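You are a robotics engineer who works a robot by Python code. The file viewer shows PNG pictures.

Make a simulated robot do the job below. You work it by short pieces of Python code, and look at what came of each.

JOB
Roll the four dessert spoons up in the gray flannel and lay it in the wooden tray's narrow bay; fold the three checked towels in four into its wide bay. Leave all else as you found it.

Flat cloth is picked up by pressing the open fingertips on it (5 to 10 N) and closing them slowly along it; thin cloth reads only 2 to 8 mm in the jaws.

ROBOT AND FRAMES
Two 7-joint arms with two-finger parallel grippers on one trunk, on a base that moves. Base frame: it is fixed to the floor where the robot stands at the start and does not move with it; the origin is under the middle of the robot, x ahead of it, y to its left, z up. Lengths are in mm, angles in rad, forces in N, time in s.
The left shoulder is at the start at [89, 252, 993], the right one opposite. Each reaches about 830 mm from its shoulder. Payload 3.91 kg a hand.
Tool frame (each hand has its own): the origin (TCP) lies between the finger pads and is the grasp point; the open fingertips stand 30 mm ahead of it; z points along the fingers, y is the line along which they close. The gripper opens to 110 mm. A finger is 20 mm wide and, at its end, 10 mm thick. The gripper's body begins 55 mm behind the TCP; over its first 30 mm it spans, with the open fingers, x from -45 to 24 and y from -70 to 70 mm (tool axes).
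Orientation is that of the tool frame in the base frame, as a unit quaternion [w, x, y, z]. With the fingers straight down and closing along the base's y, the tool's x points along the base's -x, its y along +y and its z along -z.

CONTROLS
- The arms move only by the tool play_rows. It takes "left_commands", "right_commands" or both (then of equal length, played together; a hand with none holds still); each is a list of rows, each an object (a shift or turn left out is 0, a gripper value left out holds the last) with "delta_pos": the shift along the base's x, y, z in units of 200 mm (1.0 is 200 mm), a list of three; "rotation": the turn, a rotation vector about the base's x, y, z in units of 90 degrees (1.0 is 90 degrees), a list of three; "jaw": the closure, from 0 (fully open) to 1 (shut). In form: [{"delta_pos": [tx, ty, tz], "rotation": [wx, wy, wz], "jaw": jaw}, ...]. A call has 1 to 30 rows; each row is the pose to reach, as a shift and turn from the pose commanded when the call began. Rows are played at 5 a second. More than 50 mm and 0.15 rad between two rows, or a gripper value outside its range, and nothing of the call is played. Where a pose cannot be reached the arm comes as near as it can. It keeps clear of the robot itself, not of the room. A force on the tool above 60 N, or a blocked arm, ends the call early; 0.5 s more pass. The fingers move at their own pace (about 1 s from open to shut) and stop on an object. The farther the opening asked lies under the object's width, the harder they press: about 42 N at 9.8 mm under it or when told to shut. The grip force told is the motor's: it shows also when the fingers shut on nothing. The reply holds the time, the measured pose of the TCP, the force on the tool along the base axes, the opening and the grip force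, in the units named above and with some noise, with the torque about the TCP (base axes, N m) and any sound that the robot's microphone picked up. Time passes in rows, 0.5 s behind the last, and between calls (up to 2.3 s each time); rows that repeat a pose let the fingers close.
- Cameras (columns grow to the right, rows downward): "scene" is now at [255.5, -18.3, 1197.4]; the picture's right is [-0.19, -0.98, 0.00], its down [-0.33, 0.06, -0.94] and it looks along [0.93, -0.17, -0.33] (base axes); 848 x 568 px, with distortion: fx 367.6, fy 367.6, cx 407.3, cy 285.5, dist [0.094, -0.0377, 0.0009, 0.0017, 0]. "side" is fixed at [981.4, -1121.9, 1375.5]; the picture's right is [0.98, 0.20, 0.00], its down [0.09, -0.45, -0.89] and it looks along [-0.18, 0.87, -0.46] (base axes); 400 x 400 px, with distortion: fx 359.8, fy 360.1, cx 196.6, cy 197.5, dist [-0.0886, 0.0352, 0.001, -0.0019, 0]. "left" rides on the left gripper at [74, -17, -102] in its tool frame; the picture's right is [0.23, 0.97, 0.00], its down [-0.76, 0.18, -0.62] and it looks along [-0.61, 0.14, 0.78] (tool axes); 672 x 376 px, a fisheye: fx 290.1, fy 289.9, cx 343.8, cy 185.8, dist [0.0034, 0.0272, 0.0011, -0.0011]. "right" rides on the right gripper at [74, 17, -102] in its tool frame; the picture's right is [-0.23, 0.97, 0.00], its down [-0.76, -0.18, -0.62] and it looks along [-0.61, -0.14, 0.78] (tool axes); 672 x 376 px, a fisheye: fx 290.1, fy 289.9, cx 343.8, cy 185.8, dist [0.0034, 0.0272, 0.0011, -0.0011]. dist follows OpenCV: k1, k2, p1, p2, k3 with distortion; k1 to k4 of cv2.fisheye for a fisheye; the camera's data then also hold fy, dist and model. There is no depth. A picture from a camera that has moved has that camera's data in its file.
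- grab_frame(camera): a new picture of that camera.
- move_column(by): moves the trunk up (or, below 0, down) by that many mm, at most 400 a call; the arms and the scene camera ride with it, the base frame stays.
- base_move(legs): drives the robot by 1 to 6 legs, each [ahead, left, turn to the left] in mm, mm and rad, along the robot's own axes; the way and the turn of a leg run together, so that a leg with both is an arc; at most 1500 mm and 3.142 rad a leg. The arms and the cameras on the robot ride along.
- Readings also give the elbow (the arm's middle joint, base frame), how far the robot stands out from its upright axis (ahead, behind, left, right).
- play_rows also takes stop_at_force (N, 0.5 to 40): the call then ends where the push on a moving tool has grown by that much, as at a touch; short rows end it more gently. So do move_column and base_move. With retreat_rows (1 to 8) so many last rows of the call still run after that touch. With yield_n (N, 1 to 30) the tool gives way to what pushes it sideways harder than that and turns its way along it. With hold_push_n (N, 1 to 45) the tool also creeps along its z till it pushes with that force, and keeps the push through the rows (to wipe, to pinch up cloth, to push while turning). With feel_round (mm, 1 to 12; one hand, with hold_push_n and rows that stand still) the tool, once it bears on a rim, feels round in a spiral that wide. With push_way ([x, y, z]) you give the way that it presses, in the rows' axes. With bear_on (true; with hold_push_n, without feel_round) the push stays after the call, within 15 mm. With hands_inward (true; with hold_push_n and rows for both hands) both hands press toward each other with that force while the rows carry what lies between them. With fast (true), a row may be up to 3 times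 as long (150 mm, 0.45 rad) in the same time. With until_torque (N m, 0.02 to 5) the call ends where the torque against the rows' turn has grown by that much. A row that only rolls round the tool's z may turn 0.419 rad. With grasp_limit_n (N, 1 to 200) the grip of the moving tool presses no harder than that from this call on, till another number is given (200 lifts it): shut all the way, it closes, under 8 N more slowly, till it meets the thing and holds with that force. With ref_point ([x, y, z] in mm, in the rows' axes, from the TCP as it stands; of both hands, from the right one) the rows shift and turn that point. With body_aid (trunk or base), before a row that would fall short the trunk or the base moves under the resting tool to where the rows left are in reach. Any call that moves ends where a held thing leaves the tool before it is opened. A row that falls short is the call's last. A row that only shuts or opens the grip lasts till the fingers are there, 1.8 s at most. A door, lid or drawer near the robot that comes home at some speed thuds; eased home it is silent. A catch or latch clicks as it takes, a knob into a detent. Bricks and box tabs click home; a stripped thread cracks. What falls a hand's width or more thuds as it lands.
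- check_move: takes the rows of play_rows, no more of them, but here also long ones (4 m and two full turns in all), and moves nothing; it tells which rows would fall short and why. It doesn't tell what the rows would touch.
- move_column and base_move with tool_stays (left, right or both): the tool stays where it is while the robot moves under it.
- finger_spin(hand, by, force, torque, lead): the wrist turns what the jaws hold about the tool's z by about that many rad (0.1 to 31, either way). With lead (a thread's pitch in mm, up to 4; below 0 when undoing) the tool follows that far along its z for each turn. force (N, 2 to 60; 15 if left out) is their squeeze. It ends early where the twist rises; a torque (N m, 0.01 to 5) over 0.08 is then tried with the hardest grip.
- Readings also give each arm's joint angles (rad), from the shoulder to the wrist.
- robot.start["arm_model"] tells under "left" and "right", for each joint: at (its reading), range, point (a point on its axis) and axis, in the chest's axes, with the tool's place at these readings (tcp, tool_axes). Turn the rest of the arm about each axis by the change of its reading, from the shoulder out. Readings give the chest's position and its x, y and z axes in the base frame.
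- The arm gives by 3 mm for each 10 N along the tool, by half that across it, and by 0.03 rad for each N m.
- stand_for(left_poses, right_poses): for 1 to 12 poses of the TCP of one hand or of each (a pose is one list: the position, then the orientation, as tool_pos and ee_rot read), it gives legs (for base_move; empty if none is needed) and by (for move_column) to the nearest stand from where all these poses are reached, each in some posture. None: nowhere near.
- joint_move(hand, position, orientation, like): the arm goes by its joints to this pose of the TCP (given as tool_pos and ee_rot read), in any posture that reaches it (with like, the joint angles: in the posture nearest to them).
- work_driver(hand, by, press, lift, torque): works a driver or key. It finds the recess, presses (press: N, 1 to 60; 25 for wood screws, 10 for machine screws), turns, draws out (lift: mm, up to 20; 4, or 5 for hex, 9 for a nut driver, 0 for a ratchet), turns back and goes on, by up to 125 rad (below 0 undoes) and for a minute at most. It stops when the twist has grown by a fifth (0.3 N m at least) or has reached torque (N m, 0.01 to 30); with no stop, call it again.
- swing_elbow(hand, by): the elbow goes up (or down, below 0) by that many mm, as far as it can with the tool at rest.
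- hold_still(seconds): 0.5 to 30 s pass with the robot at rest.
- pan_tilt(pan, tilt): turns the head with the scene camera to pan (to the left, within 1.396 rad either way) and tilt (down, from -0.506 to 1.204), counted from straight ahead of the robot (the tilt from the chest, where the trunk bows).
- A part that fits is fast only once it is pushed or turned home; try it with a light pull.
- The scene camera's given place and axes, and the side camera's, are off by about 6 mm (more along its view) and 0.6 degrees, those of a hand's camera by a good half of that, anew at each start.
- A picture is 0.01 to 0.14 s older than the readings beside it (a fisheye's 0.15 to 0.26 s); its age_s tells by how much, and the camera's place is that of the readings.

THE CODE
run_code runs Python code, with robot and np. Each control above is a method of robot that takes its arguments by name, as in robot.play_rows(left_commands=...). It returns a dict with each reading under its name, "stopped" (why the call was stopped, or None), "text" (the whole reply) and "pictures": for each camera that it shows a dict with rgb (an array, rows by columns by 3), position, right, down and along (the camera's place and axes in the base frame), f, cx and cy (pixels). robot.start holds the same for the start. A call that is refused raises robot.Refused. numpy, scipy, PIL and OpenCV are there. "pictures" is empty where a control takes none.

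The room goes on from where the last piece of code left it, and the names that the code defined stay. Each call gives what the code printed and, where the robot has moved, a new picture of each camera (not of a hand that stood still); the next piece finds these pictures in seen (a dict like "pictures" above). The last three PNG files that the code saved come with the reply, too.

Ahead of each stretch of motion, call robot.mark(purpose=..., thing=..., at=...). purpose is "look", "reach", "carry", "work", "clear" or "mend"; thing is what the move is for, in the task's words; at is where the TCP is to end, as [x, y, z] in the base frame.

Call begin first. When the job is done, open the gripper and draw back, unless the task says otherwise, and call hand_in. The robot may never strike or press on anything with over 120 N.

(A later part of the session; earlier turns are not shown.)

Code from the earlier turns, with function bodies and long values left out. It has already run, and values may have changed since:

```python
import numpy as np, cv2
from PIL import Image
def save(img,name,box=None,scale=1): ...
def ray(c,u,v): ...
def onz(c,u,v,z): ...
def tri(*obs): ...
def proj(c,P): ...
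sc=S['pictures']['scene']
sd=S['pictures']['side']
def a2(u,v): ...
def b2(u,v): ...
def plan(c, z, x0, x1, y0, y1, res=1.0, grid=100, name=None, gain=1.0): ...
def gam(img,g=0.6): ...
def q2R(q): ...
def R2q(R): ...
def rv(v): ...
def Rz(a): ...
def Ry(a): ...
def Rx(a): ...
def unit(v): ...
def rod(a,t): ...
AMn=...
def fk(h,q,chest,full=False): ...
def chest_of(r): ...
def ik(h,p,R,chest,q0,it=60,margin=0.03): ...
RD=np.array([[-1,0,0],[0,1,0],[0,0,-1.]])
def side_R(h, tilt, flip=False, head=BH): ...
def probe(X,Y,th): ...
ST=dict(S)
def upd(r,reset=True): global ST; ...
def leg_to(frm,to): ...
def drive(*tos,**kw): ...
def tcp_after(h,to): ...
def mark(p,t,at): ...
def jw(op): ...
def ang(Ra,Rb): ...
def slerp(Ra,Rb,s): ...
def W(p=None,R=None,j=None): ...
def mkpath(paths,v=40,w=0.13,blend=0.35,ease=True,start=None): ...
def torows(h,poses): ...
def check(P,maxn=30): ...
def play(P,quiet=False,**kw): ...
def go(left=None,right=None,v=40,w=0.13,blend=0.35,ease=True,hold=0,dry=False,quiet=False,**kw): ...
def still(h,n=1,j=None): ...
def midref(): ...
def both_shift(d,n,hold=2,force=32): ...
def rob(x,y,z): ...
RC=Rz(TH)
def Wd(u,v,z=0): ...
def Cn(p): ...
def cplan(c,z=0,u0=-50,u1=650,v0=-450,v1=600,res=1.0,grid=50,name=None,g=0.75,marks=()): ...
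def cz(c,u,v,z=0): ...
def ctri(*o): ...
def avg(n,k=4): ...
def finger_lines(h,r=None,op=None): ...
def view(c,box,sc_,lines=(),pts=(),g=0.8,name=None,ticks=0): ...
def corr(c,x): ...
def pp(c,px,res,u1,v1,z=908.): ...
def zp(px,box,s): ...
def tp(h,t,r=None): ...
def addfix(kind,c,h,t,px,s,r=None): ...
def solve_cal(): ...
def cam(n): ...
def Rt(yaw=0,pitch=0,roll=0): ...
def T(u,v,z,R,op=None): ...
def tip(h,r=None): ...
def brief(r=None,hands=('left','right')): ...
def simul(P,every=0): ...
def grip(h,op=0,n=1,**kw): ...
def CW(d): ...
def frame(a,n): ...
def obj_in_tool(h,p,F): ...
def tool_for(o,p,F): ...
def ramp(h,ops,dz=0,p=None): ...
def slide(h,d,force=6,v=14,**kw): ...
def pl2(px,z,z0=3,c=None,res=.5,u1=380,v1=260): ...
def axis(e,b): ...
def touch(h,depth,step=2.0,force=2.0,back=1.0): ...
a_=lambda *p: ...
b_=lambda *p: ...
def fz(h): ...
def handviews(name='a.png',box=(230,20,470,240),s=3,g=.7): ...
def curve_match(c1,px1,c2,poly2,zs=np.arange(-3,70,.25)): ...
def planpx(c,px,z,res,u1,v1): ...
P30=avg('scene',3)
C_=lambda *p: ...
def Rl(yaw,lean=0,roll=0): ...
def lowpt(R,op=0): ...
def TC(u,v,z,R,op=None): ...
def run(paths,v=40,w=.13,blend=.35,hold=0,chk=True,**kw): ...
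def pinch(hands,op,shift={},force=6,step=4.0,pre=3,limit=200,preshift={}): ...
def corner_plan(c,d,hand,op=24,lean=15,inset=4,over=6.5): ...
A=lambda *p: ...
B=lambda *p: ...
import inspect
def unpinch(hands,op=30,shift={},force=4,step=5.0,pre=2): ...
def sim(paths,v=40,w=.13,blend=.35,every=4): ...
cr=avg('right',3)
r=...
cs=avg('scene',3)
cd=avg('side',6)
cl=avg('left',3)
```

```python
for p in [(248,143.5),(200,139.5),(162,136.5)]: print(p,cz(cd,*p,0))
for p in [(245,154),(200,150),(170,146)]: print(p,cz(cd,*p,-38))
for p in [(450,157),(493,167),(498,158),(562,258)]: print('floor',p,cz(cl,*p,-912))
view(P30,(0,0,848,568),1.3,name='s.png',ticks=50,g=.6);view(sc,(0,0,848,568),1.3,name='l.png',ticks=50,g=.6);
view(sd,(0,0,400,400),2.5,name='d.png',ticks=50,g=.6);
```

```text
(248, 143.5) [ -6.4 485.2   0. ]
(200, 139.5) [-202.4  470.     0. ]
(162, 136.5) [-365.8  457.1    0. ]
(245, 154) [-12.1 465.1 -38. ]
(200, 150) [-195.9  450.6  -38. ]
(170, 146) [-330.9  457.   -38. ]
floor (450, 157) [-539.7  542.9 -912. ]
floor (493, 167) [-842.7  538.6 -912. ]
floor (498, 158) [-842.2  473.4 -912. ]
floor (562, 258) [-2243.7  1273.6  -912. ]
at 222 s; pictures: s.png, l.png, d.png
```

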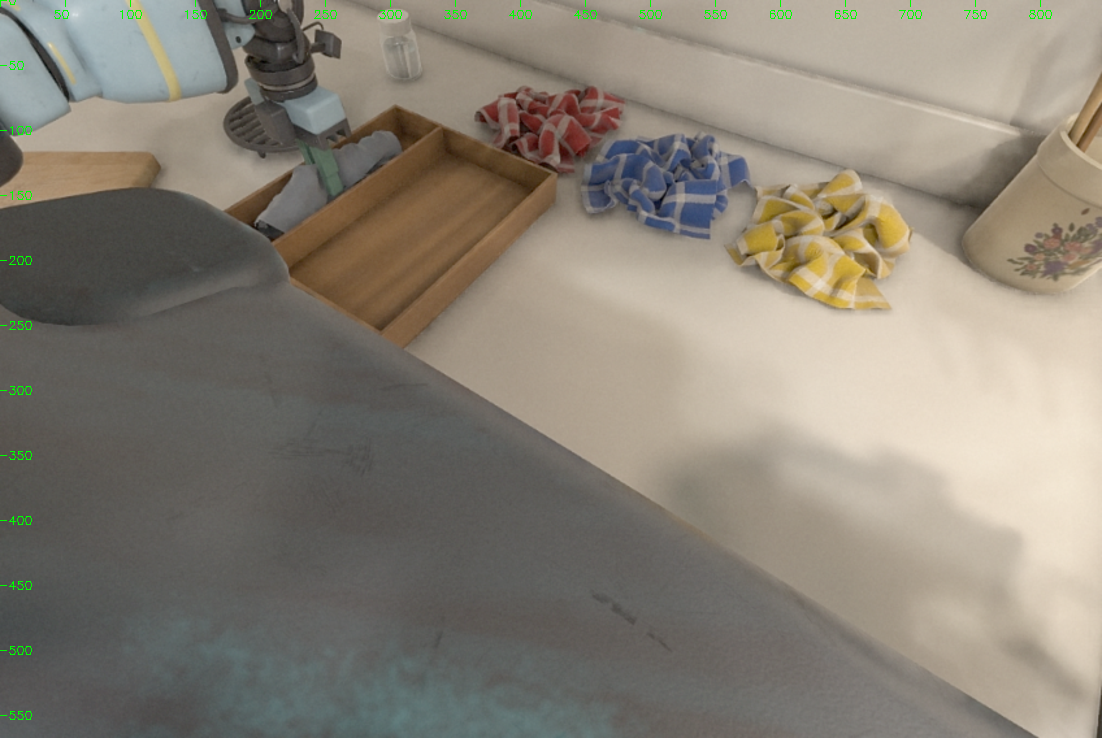

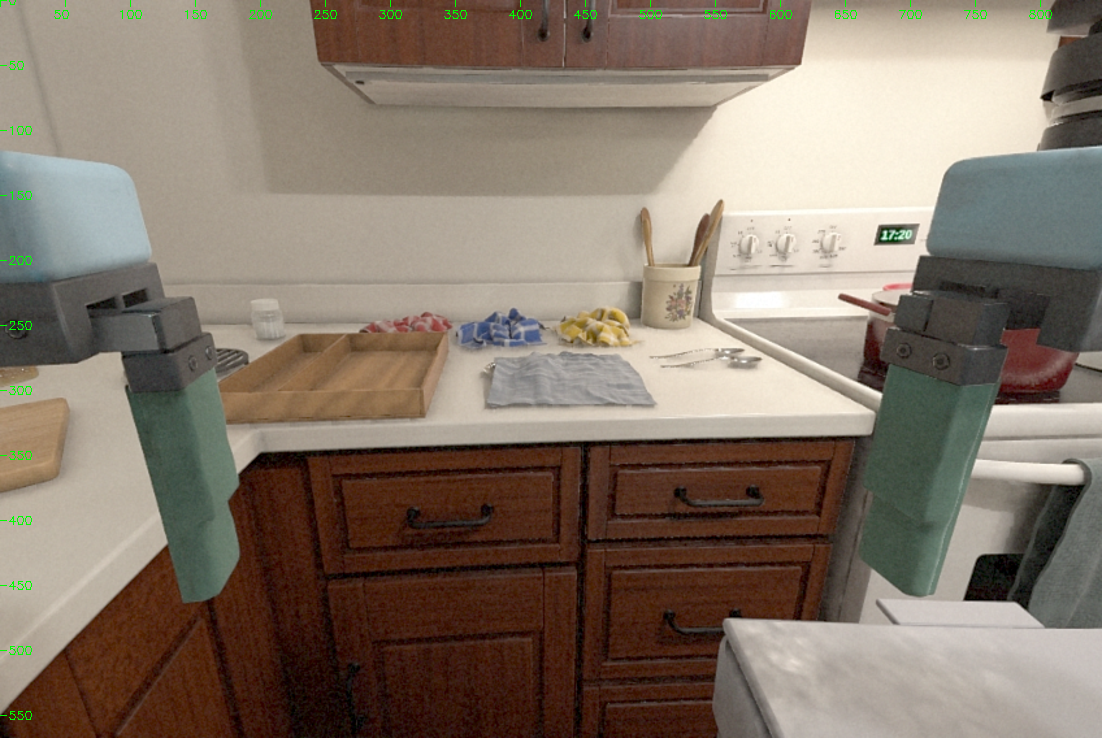

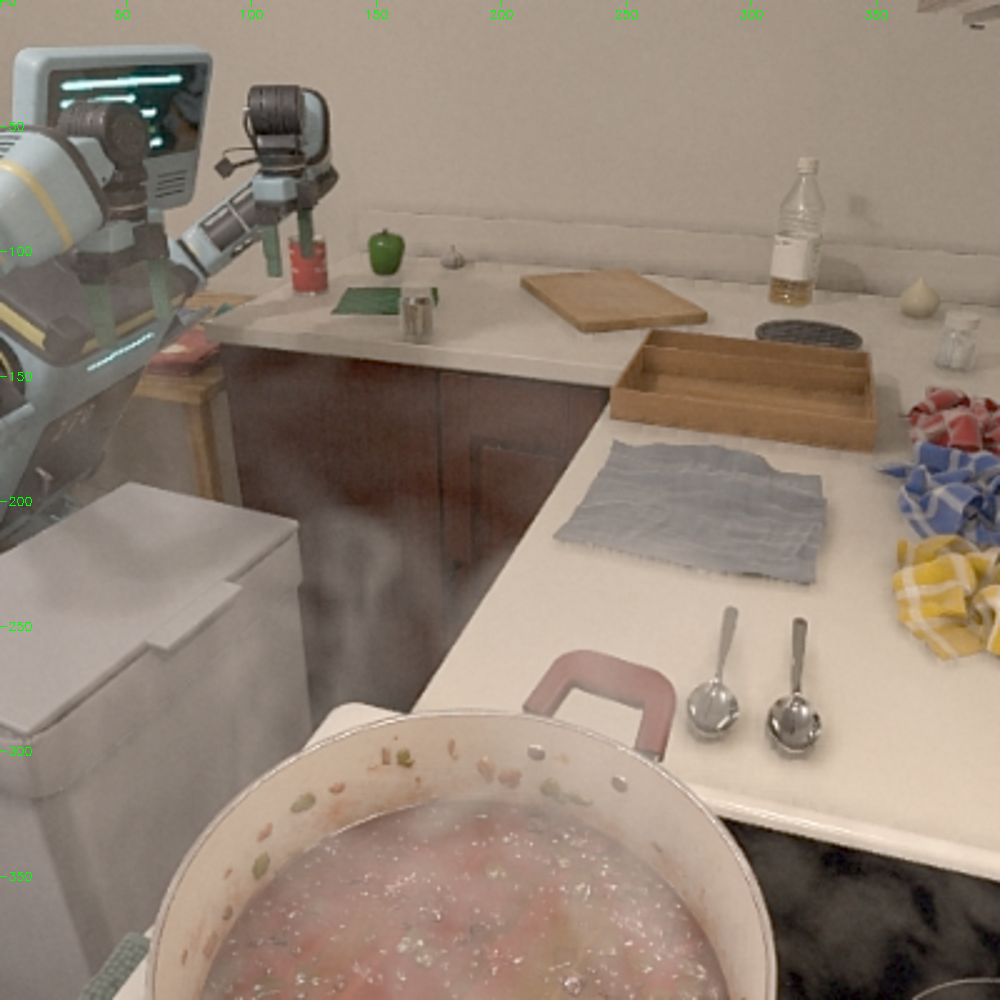

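```python
b=Wd(-281,90,0)
mark('carry','yellow checked towel',Wd(62,147,38))
r=drive([b[0],b[1],-0.122])
print(Cn(np.r_[r['robot x, y, heading'][:2],0]))
vl,vr=tip('left')[1],tip('right')[1];vc=(vl+vr)/2;vl,vr=vc+115.5,vc-115.5;print(vc)
pl=[(285,232),(268,195),(68,9)]
r=run({'left':[T(u,vl,z,Rl(90)) for u,z in pl],'right':[T(u,vr,z,Rl(-90)) for u,z in pl]},v=28,chk=False)
```

```text
base [582.1, -109.8, -0.125] chest [608.9, -107.5, 1203.4] [550.0, 280.0, 390.0, 480.0]
t 224.3 stopped: None
  left tip [210.1 145.6 243.4] z [-0.01 -0.01 -1.  ] y [-1.    0.    0.01] F [ 0.7 -4.  -0.1] open 2.0 grip 26.0 q [2.26, 0.31, -1.5, 1.45, -1.26, 1.77, -0.38] elb [ 73. 412. 393.]
  right tip [209.5 -86.1 245.9] z [-0.01  0.   -1.  ] y [ 1.   -0.01 -0.01] F [-0.3  3.   0.3] open 2.3 grip 22.8 q [2.29, 0.61, -1.55, 1.61, -1.24, 1.79, -0.53] elb [  33. -329.  391.]
[-280.29341425   84.71866341 -912.5       ]
29.75
sim left worst 0.1 clearance -23 q [ 1.93  0.42 -1.76  2.12 -1.66  1.41  0.15]
sim right worst 0.0 clearance -23 q [ 1.94  0.81 -1.8   2.3  -1.7   1.4  -0.08]
NOT PLAYED
at 224 s; pictures: scene, right, left, side
```

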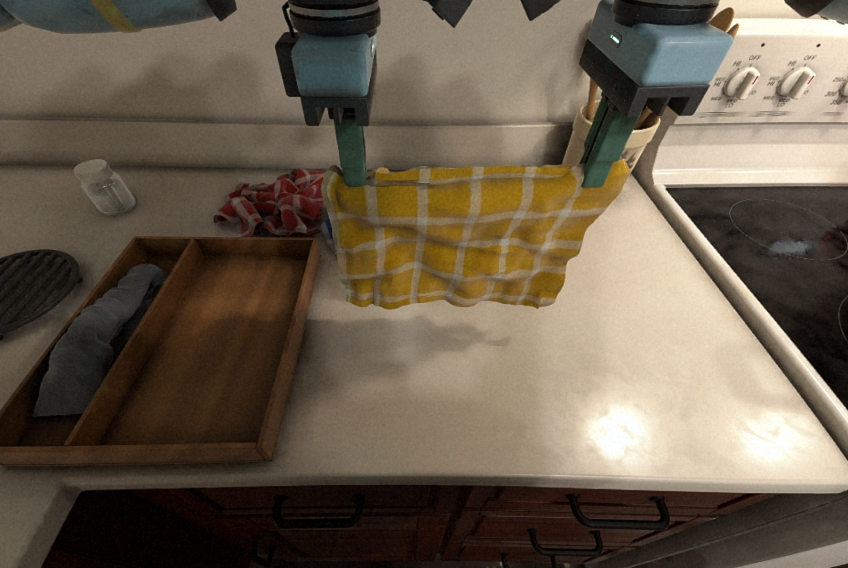

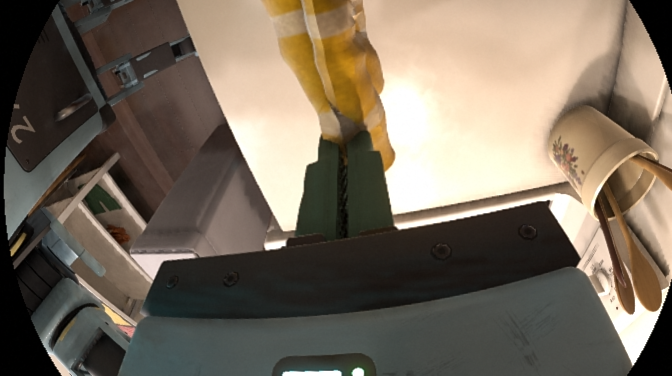

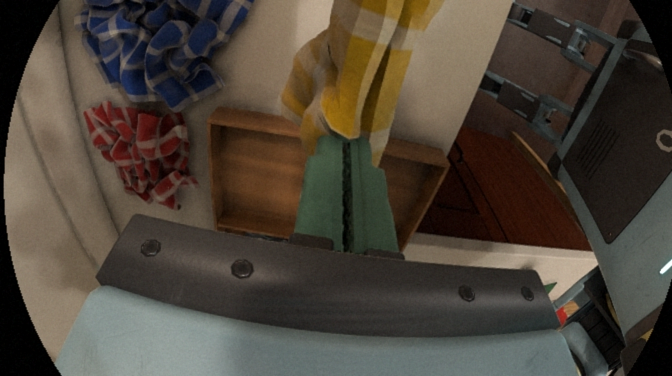

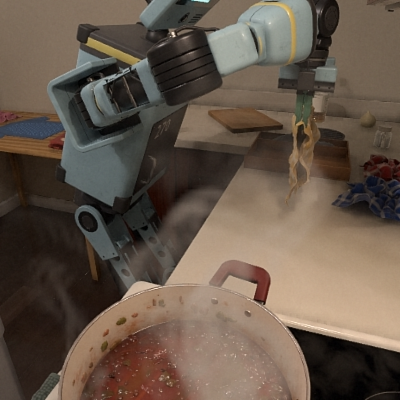

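```python
pl=[(285,230,20),(268,195,18),(68,9,0)]
r=run({'left':[T(u,vl,z,Rt(90,p)) for u,z,p in pl],'right':[T(u,vr,z,Rt(-90,p)) for u,z,p in pl]},v=28,chk=False)
cs=avg('scene',4);cd=avg('side',6)
cplan(cs,0,-20,380,-200,260,0.5,name='p.png');view(cd,(200,150,360,260),6,name='d.png',ticks=20);
```

```text
t 227.8 stopped: None
  left tip [ 67.  142.7   8.9] z [ 0.  0. -1.] y [-1. -0.  0.] F [ 0.1 -4.1 -0.2] open 2.0 grip 25.5 q [1.93, 0.42, -1.76, 2.12, -1.66, 1.41, 0.15] elb [ 82. 446. 282.]
  right tip [ 67.5 -87.4   8.6] z [ 0.01  0.   -1.  ] y [1.   0.   0.01] F [-0.4  2.6  1.3] open 2.3 grip 22.9 q [1.94, 0.82, -1.79, 2.3, -1.71, 1.4, -0.08] elb [  12. -388.  282.]
at 228 s; pictures: scene, right, left, side, p.png, d.png
```

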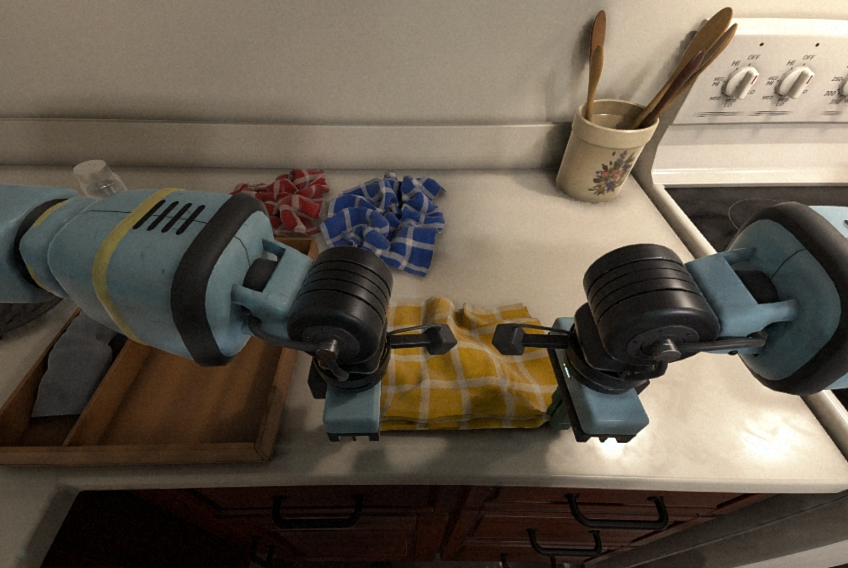

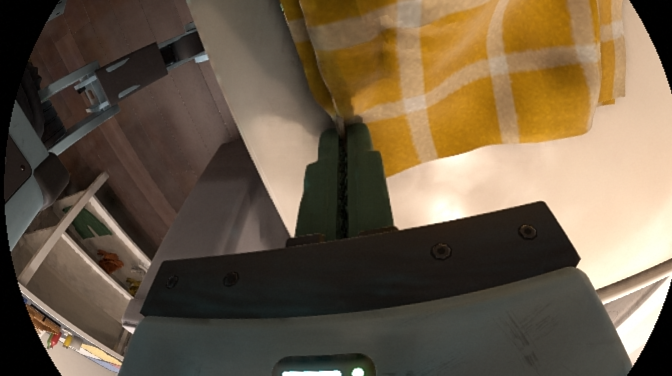

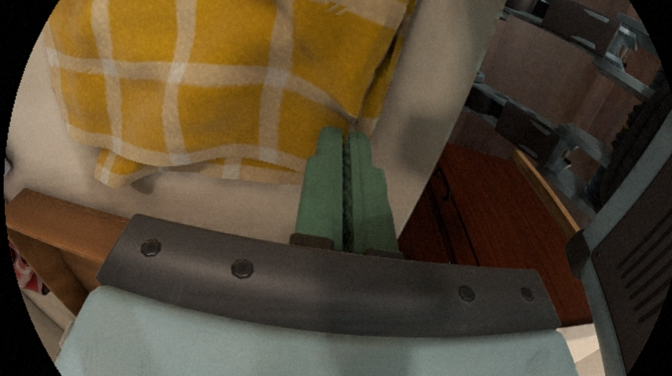

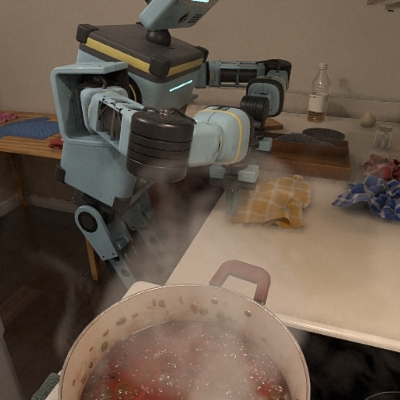

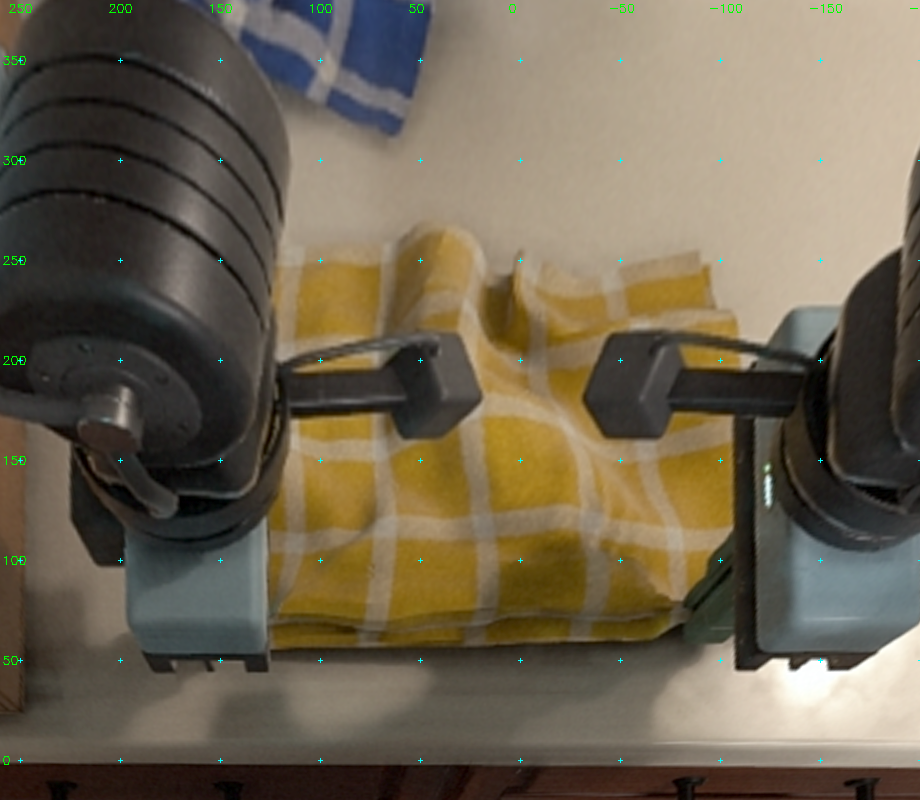

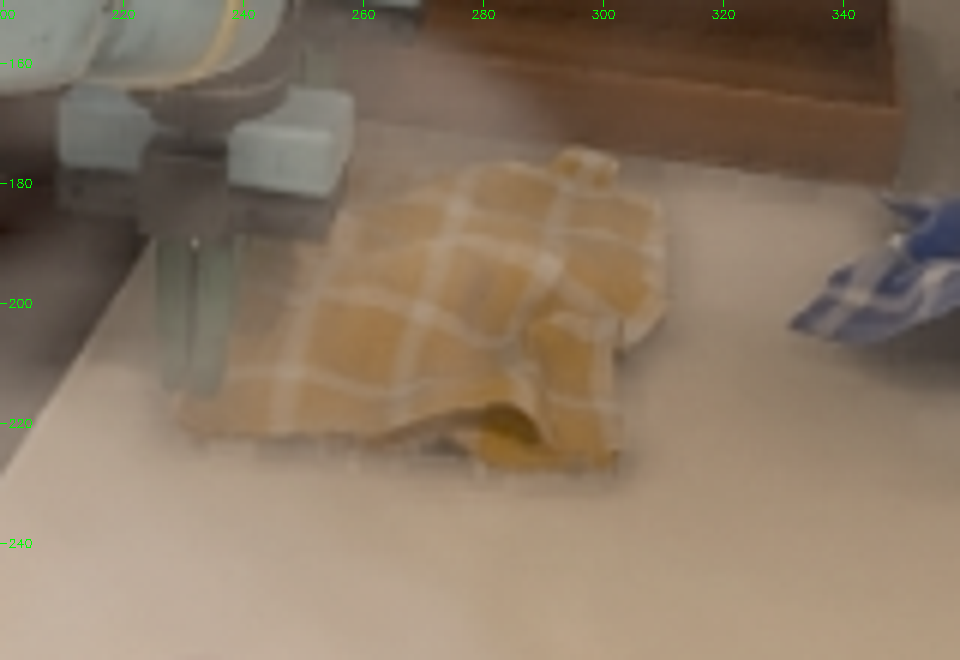

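```python
mark('clear','yellow checked towel',Wd(58,143,70))
P=mkpath({'left':[T(66,143,9,Rl(90),9),T(60,143,18,Rl(90),18),T(58,143,45,Rl(90),22)],'right':[T(66,-87,9,Rl(-90),9),T(60,-87,18,Rl(-90),18),T(58,-87,45,Rl(-90),22)]},v=9,ease=False)
P={'left':[T(65,143,9,Rl(90),10),T(62,143,11,Rl(90),18),T(57,143,20,Rl(90),20),T(56,143,45,Rl(90),22)],'right':[T(65,-87,9,Rl(-90),10),T(62,-87,11,Rl(-90),18),T(57,-87,20,Rl(-90),20),T(56,-87,45,Rl(-90),22)]}
play(P,quiet=True)
mark('reach','yellow checked towel, cross middle line',Wd(250,150,120))
r=run({'left':[T(110,160,85,Rl(110),30),T(255,150,90,Rl(165),30)],'right':[T(62,-110,70,Rl(-70),30),T(78,-130,70,Rl(-15),30)]},v=40,w=.145,chk=False)
cs=avg('scene',4);cd=avg('side',6)
cplan(cs,0,-20,380,-200,260,0.5,name='p.png');view(cd,(200,150,360,260),6,name='d.png',ticks=20);
```

```text
t 231.8 stopped: None
  left tip [254.9 148.2  89.6] z [ 0. -0. -1.] y [-0.26 -0.97 -0.  ] F [ 0.4 -0.9 -0.1] open 29.9 grip 0.2 q [2.04, 0.3, -1.68, 1.41, -1.45, 1.52, 0.85] elb [ 90. 409. 320.]
  right tip [  78.  -132.4   69.4] z [ 0. -0. -1.] y [0.26 0.97 0.  ] F [-0.3 -0.3  0.8] open 30.2 grip 0.0 q [2.04, 0.97, -1.68, 2.31, -1.54, 1.52, -1.55] elb [ -26. -422.  306.]
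at 232 s; pictures: scene, right, left, side, p.png, d.png
```

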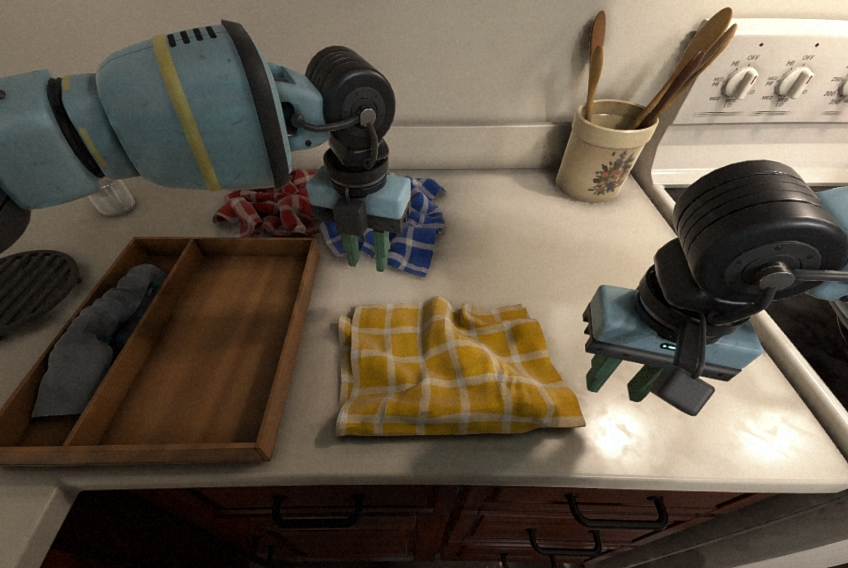

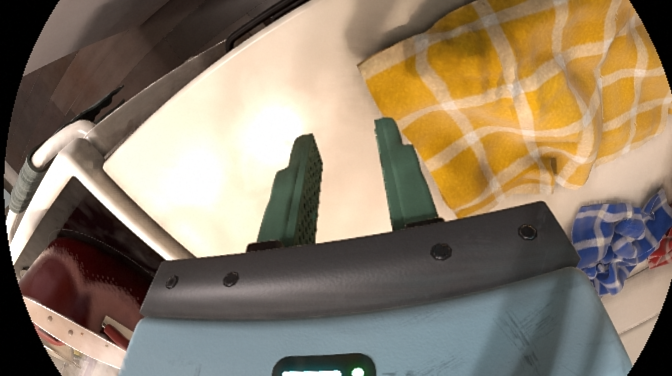

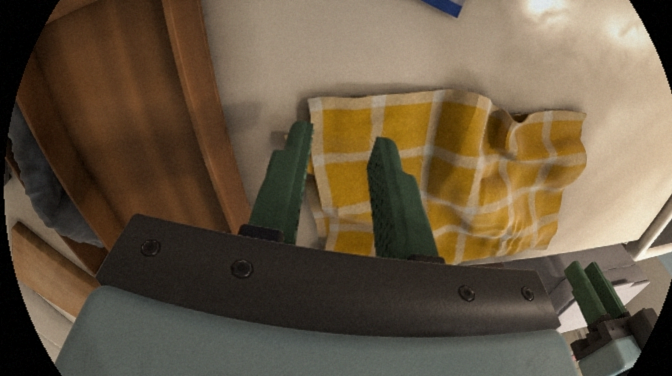

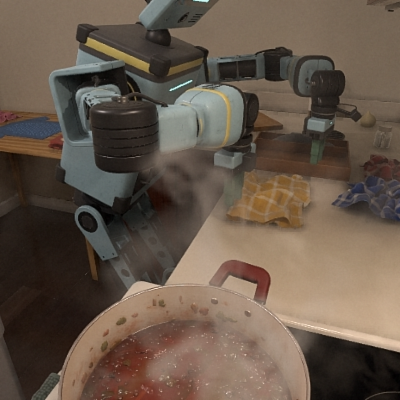

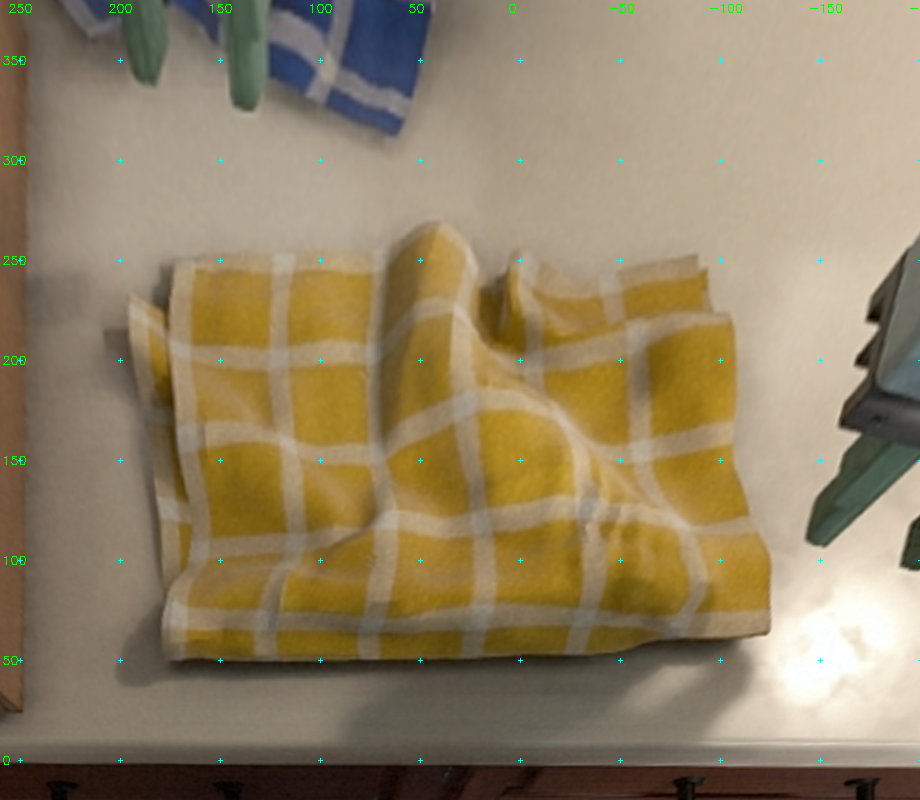

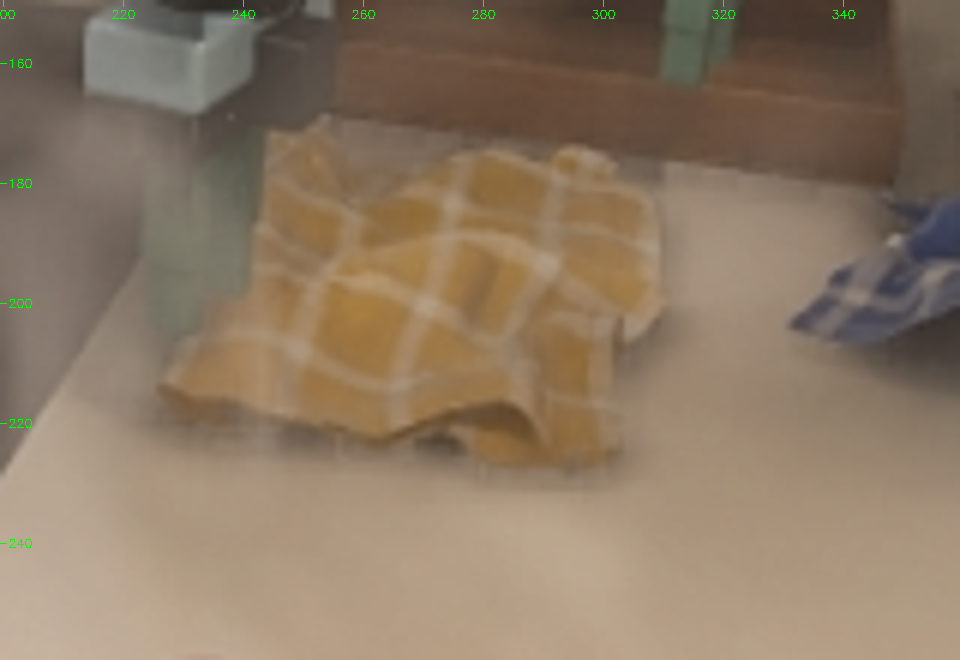

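```python
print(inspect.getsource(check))
def poses2(cn,cf,z,tilt,roll=0,op=None):
    """near (right) and far (left) tips in line; tilt leans the wrists apart"""
    yaw=np.degrees(np.arctan2(cf[1]-cn[1],cf[0]-cn[0]))
    Rr=RC@Rz(np.radians(yaw))@Rx(np.radians(roll))@Ry(-np.radians(tilt))@RD
    Rf=RC@Rz(np.radians(yaw))@Rx(np.radians(roll))@Ry(np.radians(tilt))@Rz(np.pi)@RD
    return T(cf[0],cf[1],z,Rf,op),T(cn[0],cn[1],z,Rr,op)
def paths2(seq):
    a=[poses2(*s) for s in seq];return {'left':[x[0] for x in a],'right':[x[1] for x in a]}
for tilt in (0,4):
    P=mkpath(paths2([((76,25),(219,38),60,tilt),((76,25),(219,38),3,tilt)]),40,.14)
    check(P);simul(P)
```

```text
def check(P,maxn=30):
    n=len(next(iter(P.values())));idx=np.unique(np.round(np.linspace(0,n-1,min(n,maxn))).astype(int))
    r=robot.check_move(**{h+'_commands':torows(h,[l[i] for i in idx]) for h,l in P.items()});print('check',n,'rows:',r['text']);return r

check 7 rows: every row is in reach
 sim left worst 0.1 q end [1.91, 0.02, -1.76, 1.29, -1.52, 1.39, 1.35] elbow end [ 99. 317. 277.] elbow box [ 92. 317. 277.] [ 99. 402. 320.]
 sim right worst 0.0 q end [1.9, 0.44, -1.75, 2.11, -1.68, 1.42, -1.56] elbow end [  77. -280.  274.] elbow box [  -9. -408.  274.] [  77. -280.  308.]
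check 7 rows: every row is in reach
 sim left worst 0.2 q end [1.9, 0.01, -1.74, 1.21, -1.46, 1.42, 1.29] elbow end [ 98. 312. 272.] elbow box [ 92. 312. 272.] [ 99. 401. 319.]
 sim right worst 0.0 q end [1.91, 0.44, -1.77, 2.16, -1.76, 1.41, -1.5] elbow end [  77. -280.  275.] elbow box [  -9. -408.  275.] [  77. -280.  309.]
at 232 s; pictures: scene, side
```

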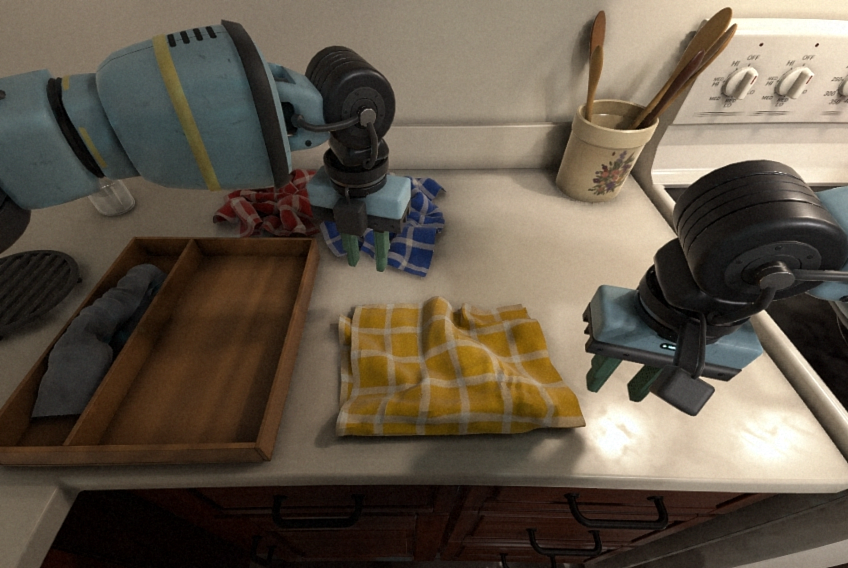

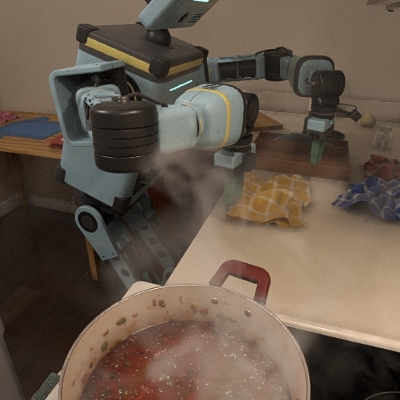

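```python
def segd(a,b,c,d,n=14):
    A=np.linspace(a,b,n)[:,None];B=np.linspace(c,d,n)[None];return np.linalg.norm(A-B,axis=2).min()
def sim2(P,every=3,q0=None,ch=None,pr=True):
    ch=ch or chest_of(ST);q={h:np.array((q0 or {}).get(h,ST[h+'_joint angles'])) for h in P};mn=1e9;we=0
    for i in range(len(P['left'])):
        S={};E={}
        for h in P:
            p,R,j=P[h][i];q[h],ep,er,pts=ik(h,p,R,ch,q[h]);E[h]=ep+200*er
            S[h]=[(pts[3],pts[5],60),(pts[5],p-R[:,2]*70,50),(pts[1],pts[3],65)]
        d=min(segd(a,b,c,e)-r1-r2 for a,b,r1 in S['left'] for c,e,r2 in S['right']);mn=min(mn,d);we=max(we,*E.values())
        if pr and (i%every==0 or i==len(P['left'])-1): print(i,Cn(P['right'][i][0]).round(),'gap',round(d),'err',round(E['left']),round(E['right']),'L',q['left'].round(1),'R',q['right'].round(1),'elbL',Cn(S['left'][0][0]).round(),'elbR',Cn(S['right'][0][0]).round())
    return mn,we
for tilt,roll in ((3,20),(10,20),(10,10),(14,25)):
    seq=[((76,25),(219,38),60,2),((76,25),(219,38),3,2),((76,30),(225,32),200,tilt),((100,425),(249,425),200,tilt,roll),((100,420),(249,420),150,tilt,roll),((100,285),(249,285),14,tilt,0)]
    print(tilt,roll);print(sim2(mkpath(paths2(seq),40,.14),4,pr=(tilt,roll)==(10,20)))
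```

```text
3 20
(np.float64(5.262034542372433), np.float64(82.37173131273204))
10 20
0 [  78. -110.   99.] gap 182 err 0 0 L [ 2.   0.3 -1.7  1.4 -1.4  1.5  0.9] R [ 2.   0.9 -1.7  2.3 -1.5  1.5 -1.5] elbL [ 92. 400. 319.] elbR [  -7. -407.  307.]
4 [75. 25. 67.] gap 30 err 0 0 L [ 2.   0.  -1.7  1.3 -1.5  1.5  1.3] R [ 2.   0.4 -1.7  2.1 -1.6  1.5 -1.5] elbL [ 99. 317. 293.] elbR [  77. -282.  294.]
8 [ 72.  28. 157.] gap 57 err 0 0 L [ 2.1 -0.  -1.6  1.1 -1.3  1.6  1.2] R [ 2.1  0.4 -1.6  2.2 -1.5  1.6 -1.4] elbL [ 94. 301. 333.] elbR [  70. -281.  349.]
12 [ 76. 115. 229.] gap 65 err 0 0 L [ 2.2  0.1 -1.6  1.1 -1.2  1.9  1.1] R [ 2.2  0.2 -1.5  2.  -1.4  1.6 -1.4] elbL [ 88. 349. 370.] elbR [  77. -206.  392.]
16 [ 86. 273. 228.] gap 42 err 0 0 L [ 2.2  0.4 -1.7  1.3 -1.3  2.   0.9] R [ 2.2 -0.2 -1.5  1.5 -1.5  1.4 -1.4] elbL [ 67. 454. 373.] elbR [ 71. -75. 382.]
20 [ 95. 413. 212.] gap 17 err 0 85 L [ 2.3  0.7 -1.8  1.4 -1.5  2.   0.7] R [ 2.4 -0.4 -1.7  1.2 -1.3  1.  -1.4] elbL [ 32. 522. 371.] elbR [ 34. -17. 414.]
24 [ 95. 325.  87.] gap 38 err 0 12 L [ 2.   0.6 -1.8  1.4 -1.4  1.6  0.8] R [ 1.9 -0.4 -1.6  1.3 -1.8  1.5 -1.5] elbL [ 55. 505. 308.] elbR [ 63. -16. 272.]
26 [ 95. 285.  44.] gap 35 err 0 0 L [ 1.9  0.6 -1.7  1.4 -1.4  1.5  0.8] R [ 1.8 -0.4 -1.7  1.3 -1.8  1.5 -1.4] elbL [ 63. 491. 281.] elbR [ 66. -23. 258.]
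(np.float64(15.825311829072618), np.float64(84.95768703061498))
10 10
(np.float64(13.95995599470497), np.float64(143.0332959537018))
14 25
(np.float64(21.874453657158654), np.float64(68.70134765451371))
at 232 s; pictures: none, as the robot has not moved
```

```python
print(robot.start['stands out'] if 'stands out' in robot.start else None)
ims=[gam(globals()[n]['rgb'],.5) for n in ('sd2','sd3','sd4')]
Image.fromarray(np.hstack(ims)).save('d.png')
Image.fromarray(np.vstack([np.hstack([gam(globals()[n]['rgb'],.5) for n in ns]) for ns in (('L0','R0'),('L8','R8'))])).save('l.png')
view(cd,(0,100,200,400),3,name='s.png',ticks=20,g=.45);
```

```text
[460.0, 320.0, 470.0, 550.0]
at 232 s; pictures: d.png, l.png, s.png
```

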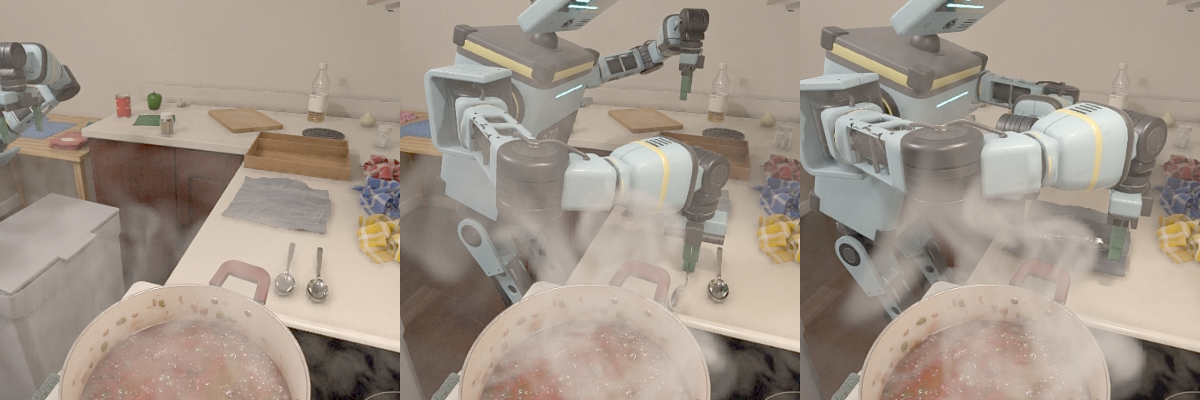

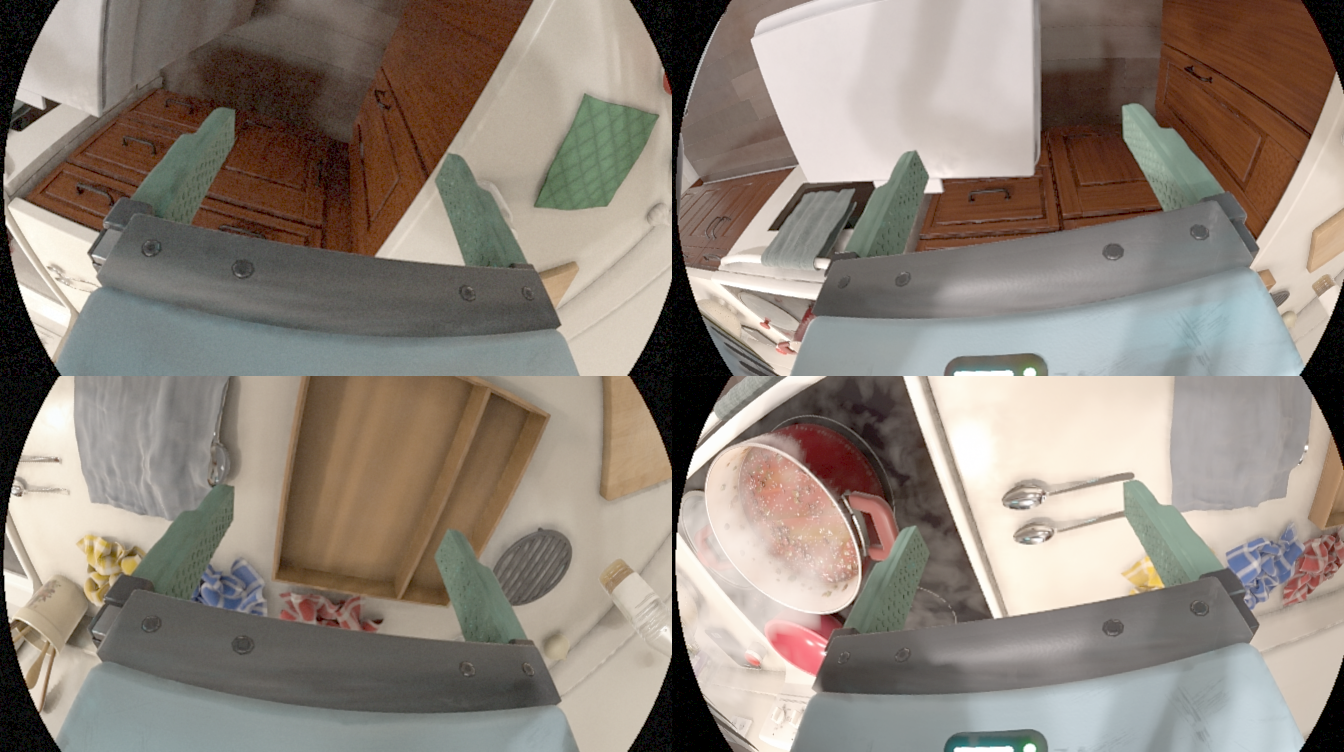

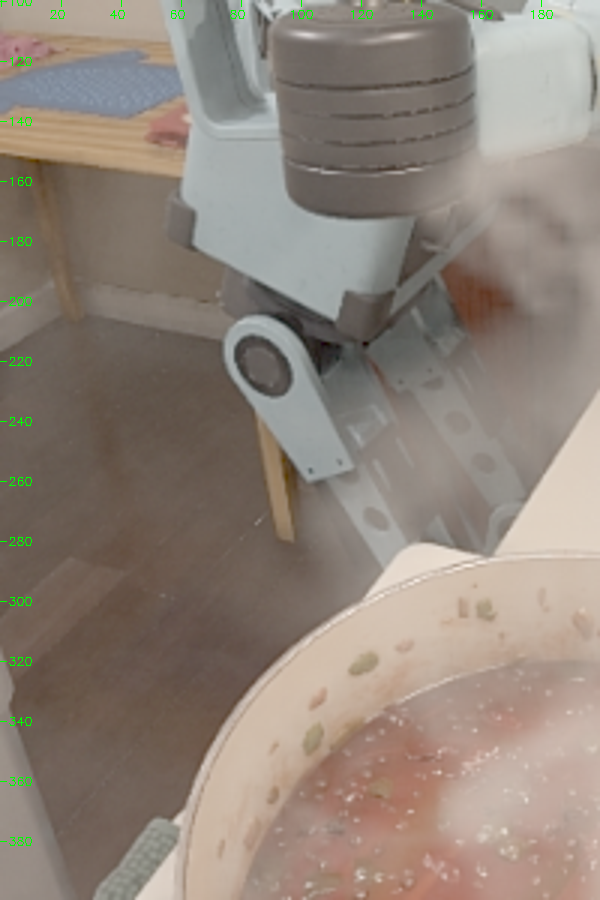

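```python
def poses2(cn,cf,z,tilt,roll=0,op=None,rollf=0):
    yaw=np.degrees(np.arctan2(cf[1]-cn[1],cf[0]-cn[0]))
    Rr=RC@Rz(np.radians(yaw))@Rx(np.radians(roll))@Ry(-np.radians(tilt))@RD
    Rf=RC@Rz(np.radians(yaw))@Rx(np.radians(rollf))@Ry(np.radians(tilt))@Rz(np.pi)@RD
    return T(cf[0],cf[1],z,Rf,op),T(cn[0],cn[1],z,Rr,op)
seq=[((76,25),(219,38),60,2),((76,25),(219,38),3,2),((76,30),(223,32),190,4,5),((80,410),(227,410),190,4,42),((80,410),(227,410),140,4,42),((80,290),(227,290),14,4,17)]
print(sim2(mkpath(paths2(seq),40,.14),3))
mark('reach','yellow checked towel, cross middle line',Wd(219,38,34))
r=run(paths2([((76,25),(219,38),58,2,0,32),((76,25),(219,38),5,2,0,32)]),v=30,w=.14,chk=False)
cl=avg('left',3);cr=avg('right',3)
```

```text
0 [  78. -111.   99.] gap 183 err 0 0 L [ 2.   0.3 -1.7  1.4 -1.4  1.5  0.9] R [ 2.   0.9 -1.7  2.3 -1.5  1.5 -1.5] elbL [ 92. 400. 319.] elbR [  -8. -407.  307.]
3 [75.  4. 91.] gap 46 err 0 0 L [ 2.   0.1 -1.7  1.3 -1.4  1.5  1.3] R [ 2.   0.5 -1.7  2.2 -1.6  1.5 -1.5] elbL [ 99. 331. 308.] elbR [  67. -303.  308.]
6 [75. 25. 71.] gap 34 err 0 0 L [ 2.   0.  -1.7  1.3 -1.4  1.5  1.3] R [ 2.   0.5 -1.7  2.2 -1.6  1.4 -1.5] elbL [ 99. 315. 294.] elbR [  75. -285.  295.]
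9 [ 74.  31. 182.] gap 44 err 0 0 L [ 2.1  0.  -1.6  1.2 -1.3  1.6  1.2] R [ 2.1  0.5 -1.5  2.1 -1.4  1.5 -1.5] elbL [ 92. 309. 350.] elbR [  65. -292.  353.]
12 [ 75. 106. 218.] gap 59 err 0 0 L [ 2.2  0.2 -1.6  1.3 -1.3  1.7  1.2] R [ 2.2  0.3 -1.4  2.  -1.4  1.4 -1.4] elbL [ 87. 379. 368.] elbR [  79. -243.  365.]
15 [ 76. 217. 216.] gap 66 err 0 0 L [ 2.2  0.5 -1.6  1.5 -1.3  1.7  1.1] R [ 2.1  0.1 -1.4  1.8 -1.5  1.3 -1.4] elbL [ 61. 476. 361.] elbR [  92. -166.  350.]
18 [ 77. 328. 214.] gap 72 err 0 0 L [ 2.2  0.8 -1.6  1.6 -1.3  1.8  0.8] R [ 2.  -0.1 -1.4  1.6 -1.6  1.1 -1.3] elbL [ 17. 549. 351.] elbR [ 86. -88. 329.]
21 [ 78. 387. 163.] gap 76 err 0 0 L [ 2.1  0.9 -1.6  1.6 -1.4  1.7  0.7] R [ 1.9 -0.3 -1.5  1.4 -1.8  0.9 -1.3] elbL [ -9. 583. 326.] elbR [ 77. -46. 290.]
24 [ 78. 317.  82.] gap 67 err 0 0 L [ 2.   0.8 -1.7  1.7 -1.5  1.5  0.9] R [ 1.9 -0.2 -1.7  1.5 -1.7  1.1 -1.3] elbL [ 26. 549. 295.] elbR [ 85. -70. 281.]
26 [ 78. 281.  43.] gap 58 err 0 0 L [ 1.9  0.7 -1.7  1.6 -1.5  1.5  1. ] R [ 1.9 -0.2 -1.7  1.6 -1.7  1.1 -1.3] elbL [ 45. 523. 276.] elbR [ 87. -78. 275.]
(np.float64(30.14964952221146), np.float64(0.17444148562182277))
t 234.2 stopped: None
  left tip [219.3  35.6   4.8] z [-0.03 -0.   -1.  ] y [ 0.09 -1.   -0.  ] F [ 0.1 -0.4  0.6] open 29.9 grip 0.0 q [1.9, 0.01, -1.74, 1.24, -1.49, 1.41, 1.32] elb [ 98. 312. 274.]
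  right tip [75.9 22.6  4.7] z [ 0.03  0.   -1.  ] y [-0.09  1.    0.  ] F [-0.7 -0.4  0.5] open 30.2 grip 0.1 q [1.92, 0.45, -1.77, 2.13, -1.71, 1.4, -1.53] elb [  76. -282.  279.]
at 234 s; pictures: scene, right, left, side
```

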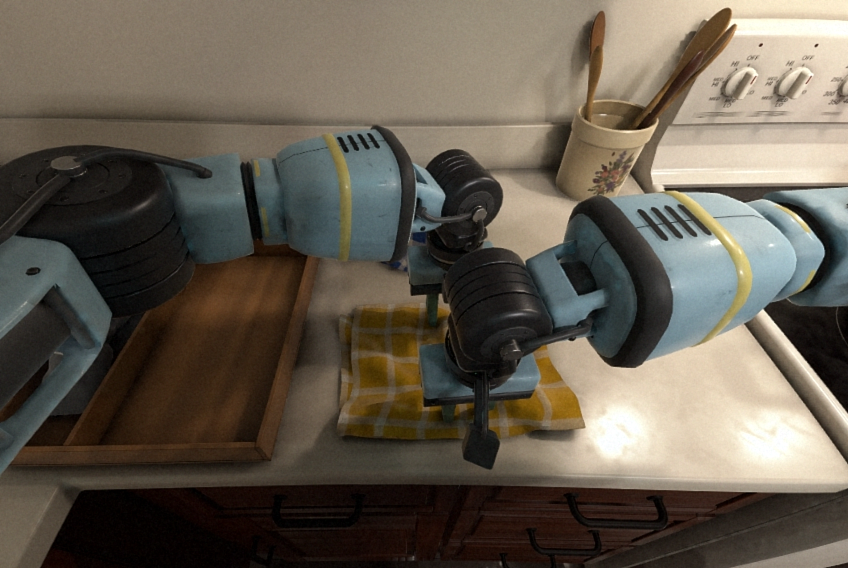

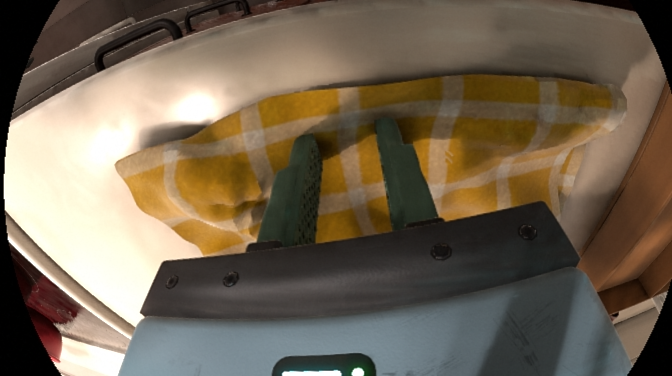

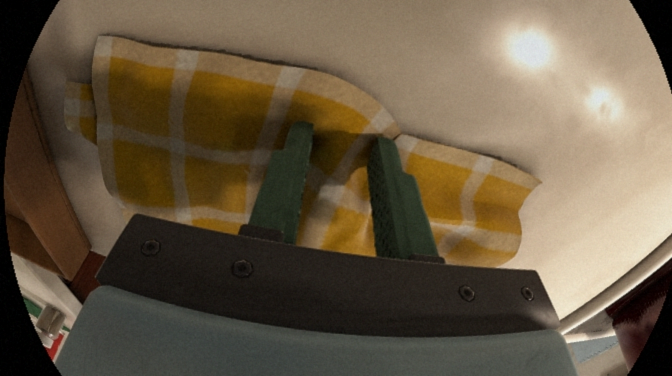

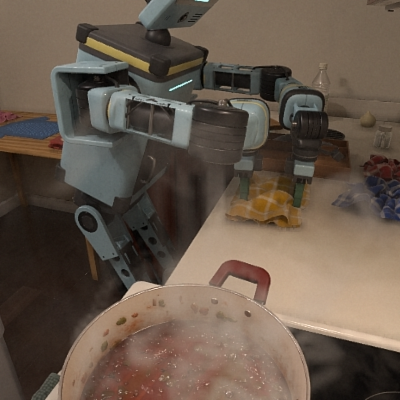

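```python
mark('work','yellow checked towel',Wd(223,45,220))
r=pinch(('left','right'),32,shift={'left':[-1.4,16,0],'right':[-1.4,16,0]},pre=2,force=7,step=3.6)
if min(r['left_opening'],r['right_opening'])>2.8:
    a,b=tip('right'),tip('left')
    r=run(paths2([((a[0],a[1]),(b[0],b[1]),30,2),((74,50),(220,50),190,4,5)]),v=28,chk=False,hold=1)
cd=avg('side',6);view(cd,(200,110,360,260),5,name='d.png',ticks=20);
```

```text
t 236.7 stopped: None
  left tip [217.6  50.1   3.5] z [-0.03 -0.01 -1.  ] y [ 0.09 -1.    0.01] F [ 0.4 -2.4  7.2] open 2.0 grip 20.8 q [1.9, 0.06, -1.74, 1.3, -1.5, 1.4, 1.33] elb [ 99. 329. 274.]
  right tip [73.8 38.1  2.9] z [ 0.04  0.01 -1.  ] y [-0.09  1.    0.  ] F [-0.2 -1.9  6.1] open 0.0 grip 7.8 q [1.9, 0.4, -1.76, 2.11, -1.72, 1.41, -1.51] elb [  81. -267.  275.]
at 237 s; pictures: scene, right, left, side, d.png
```

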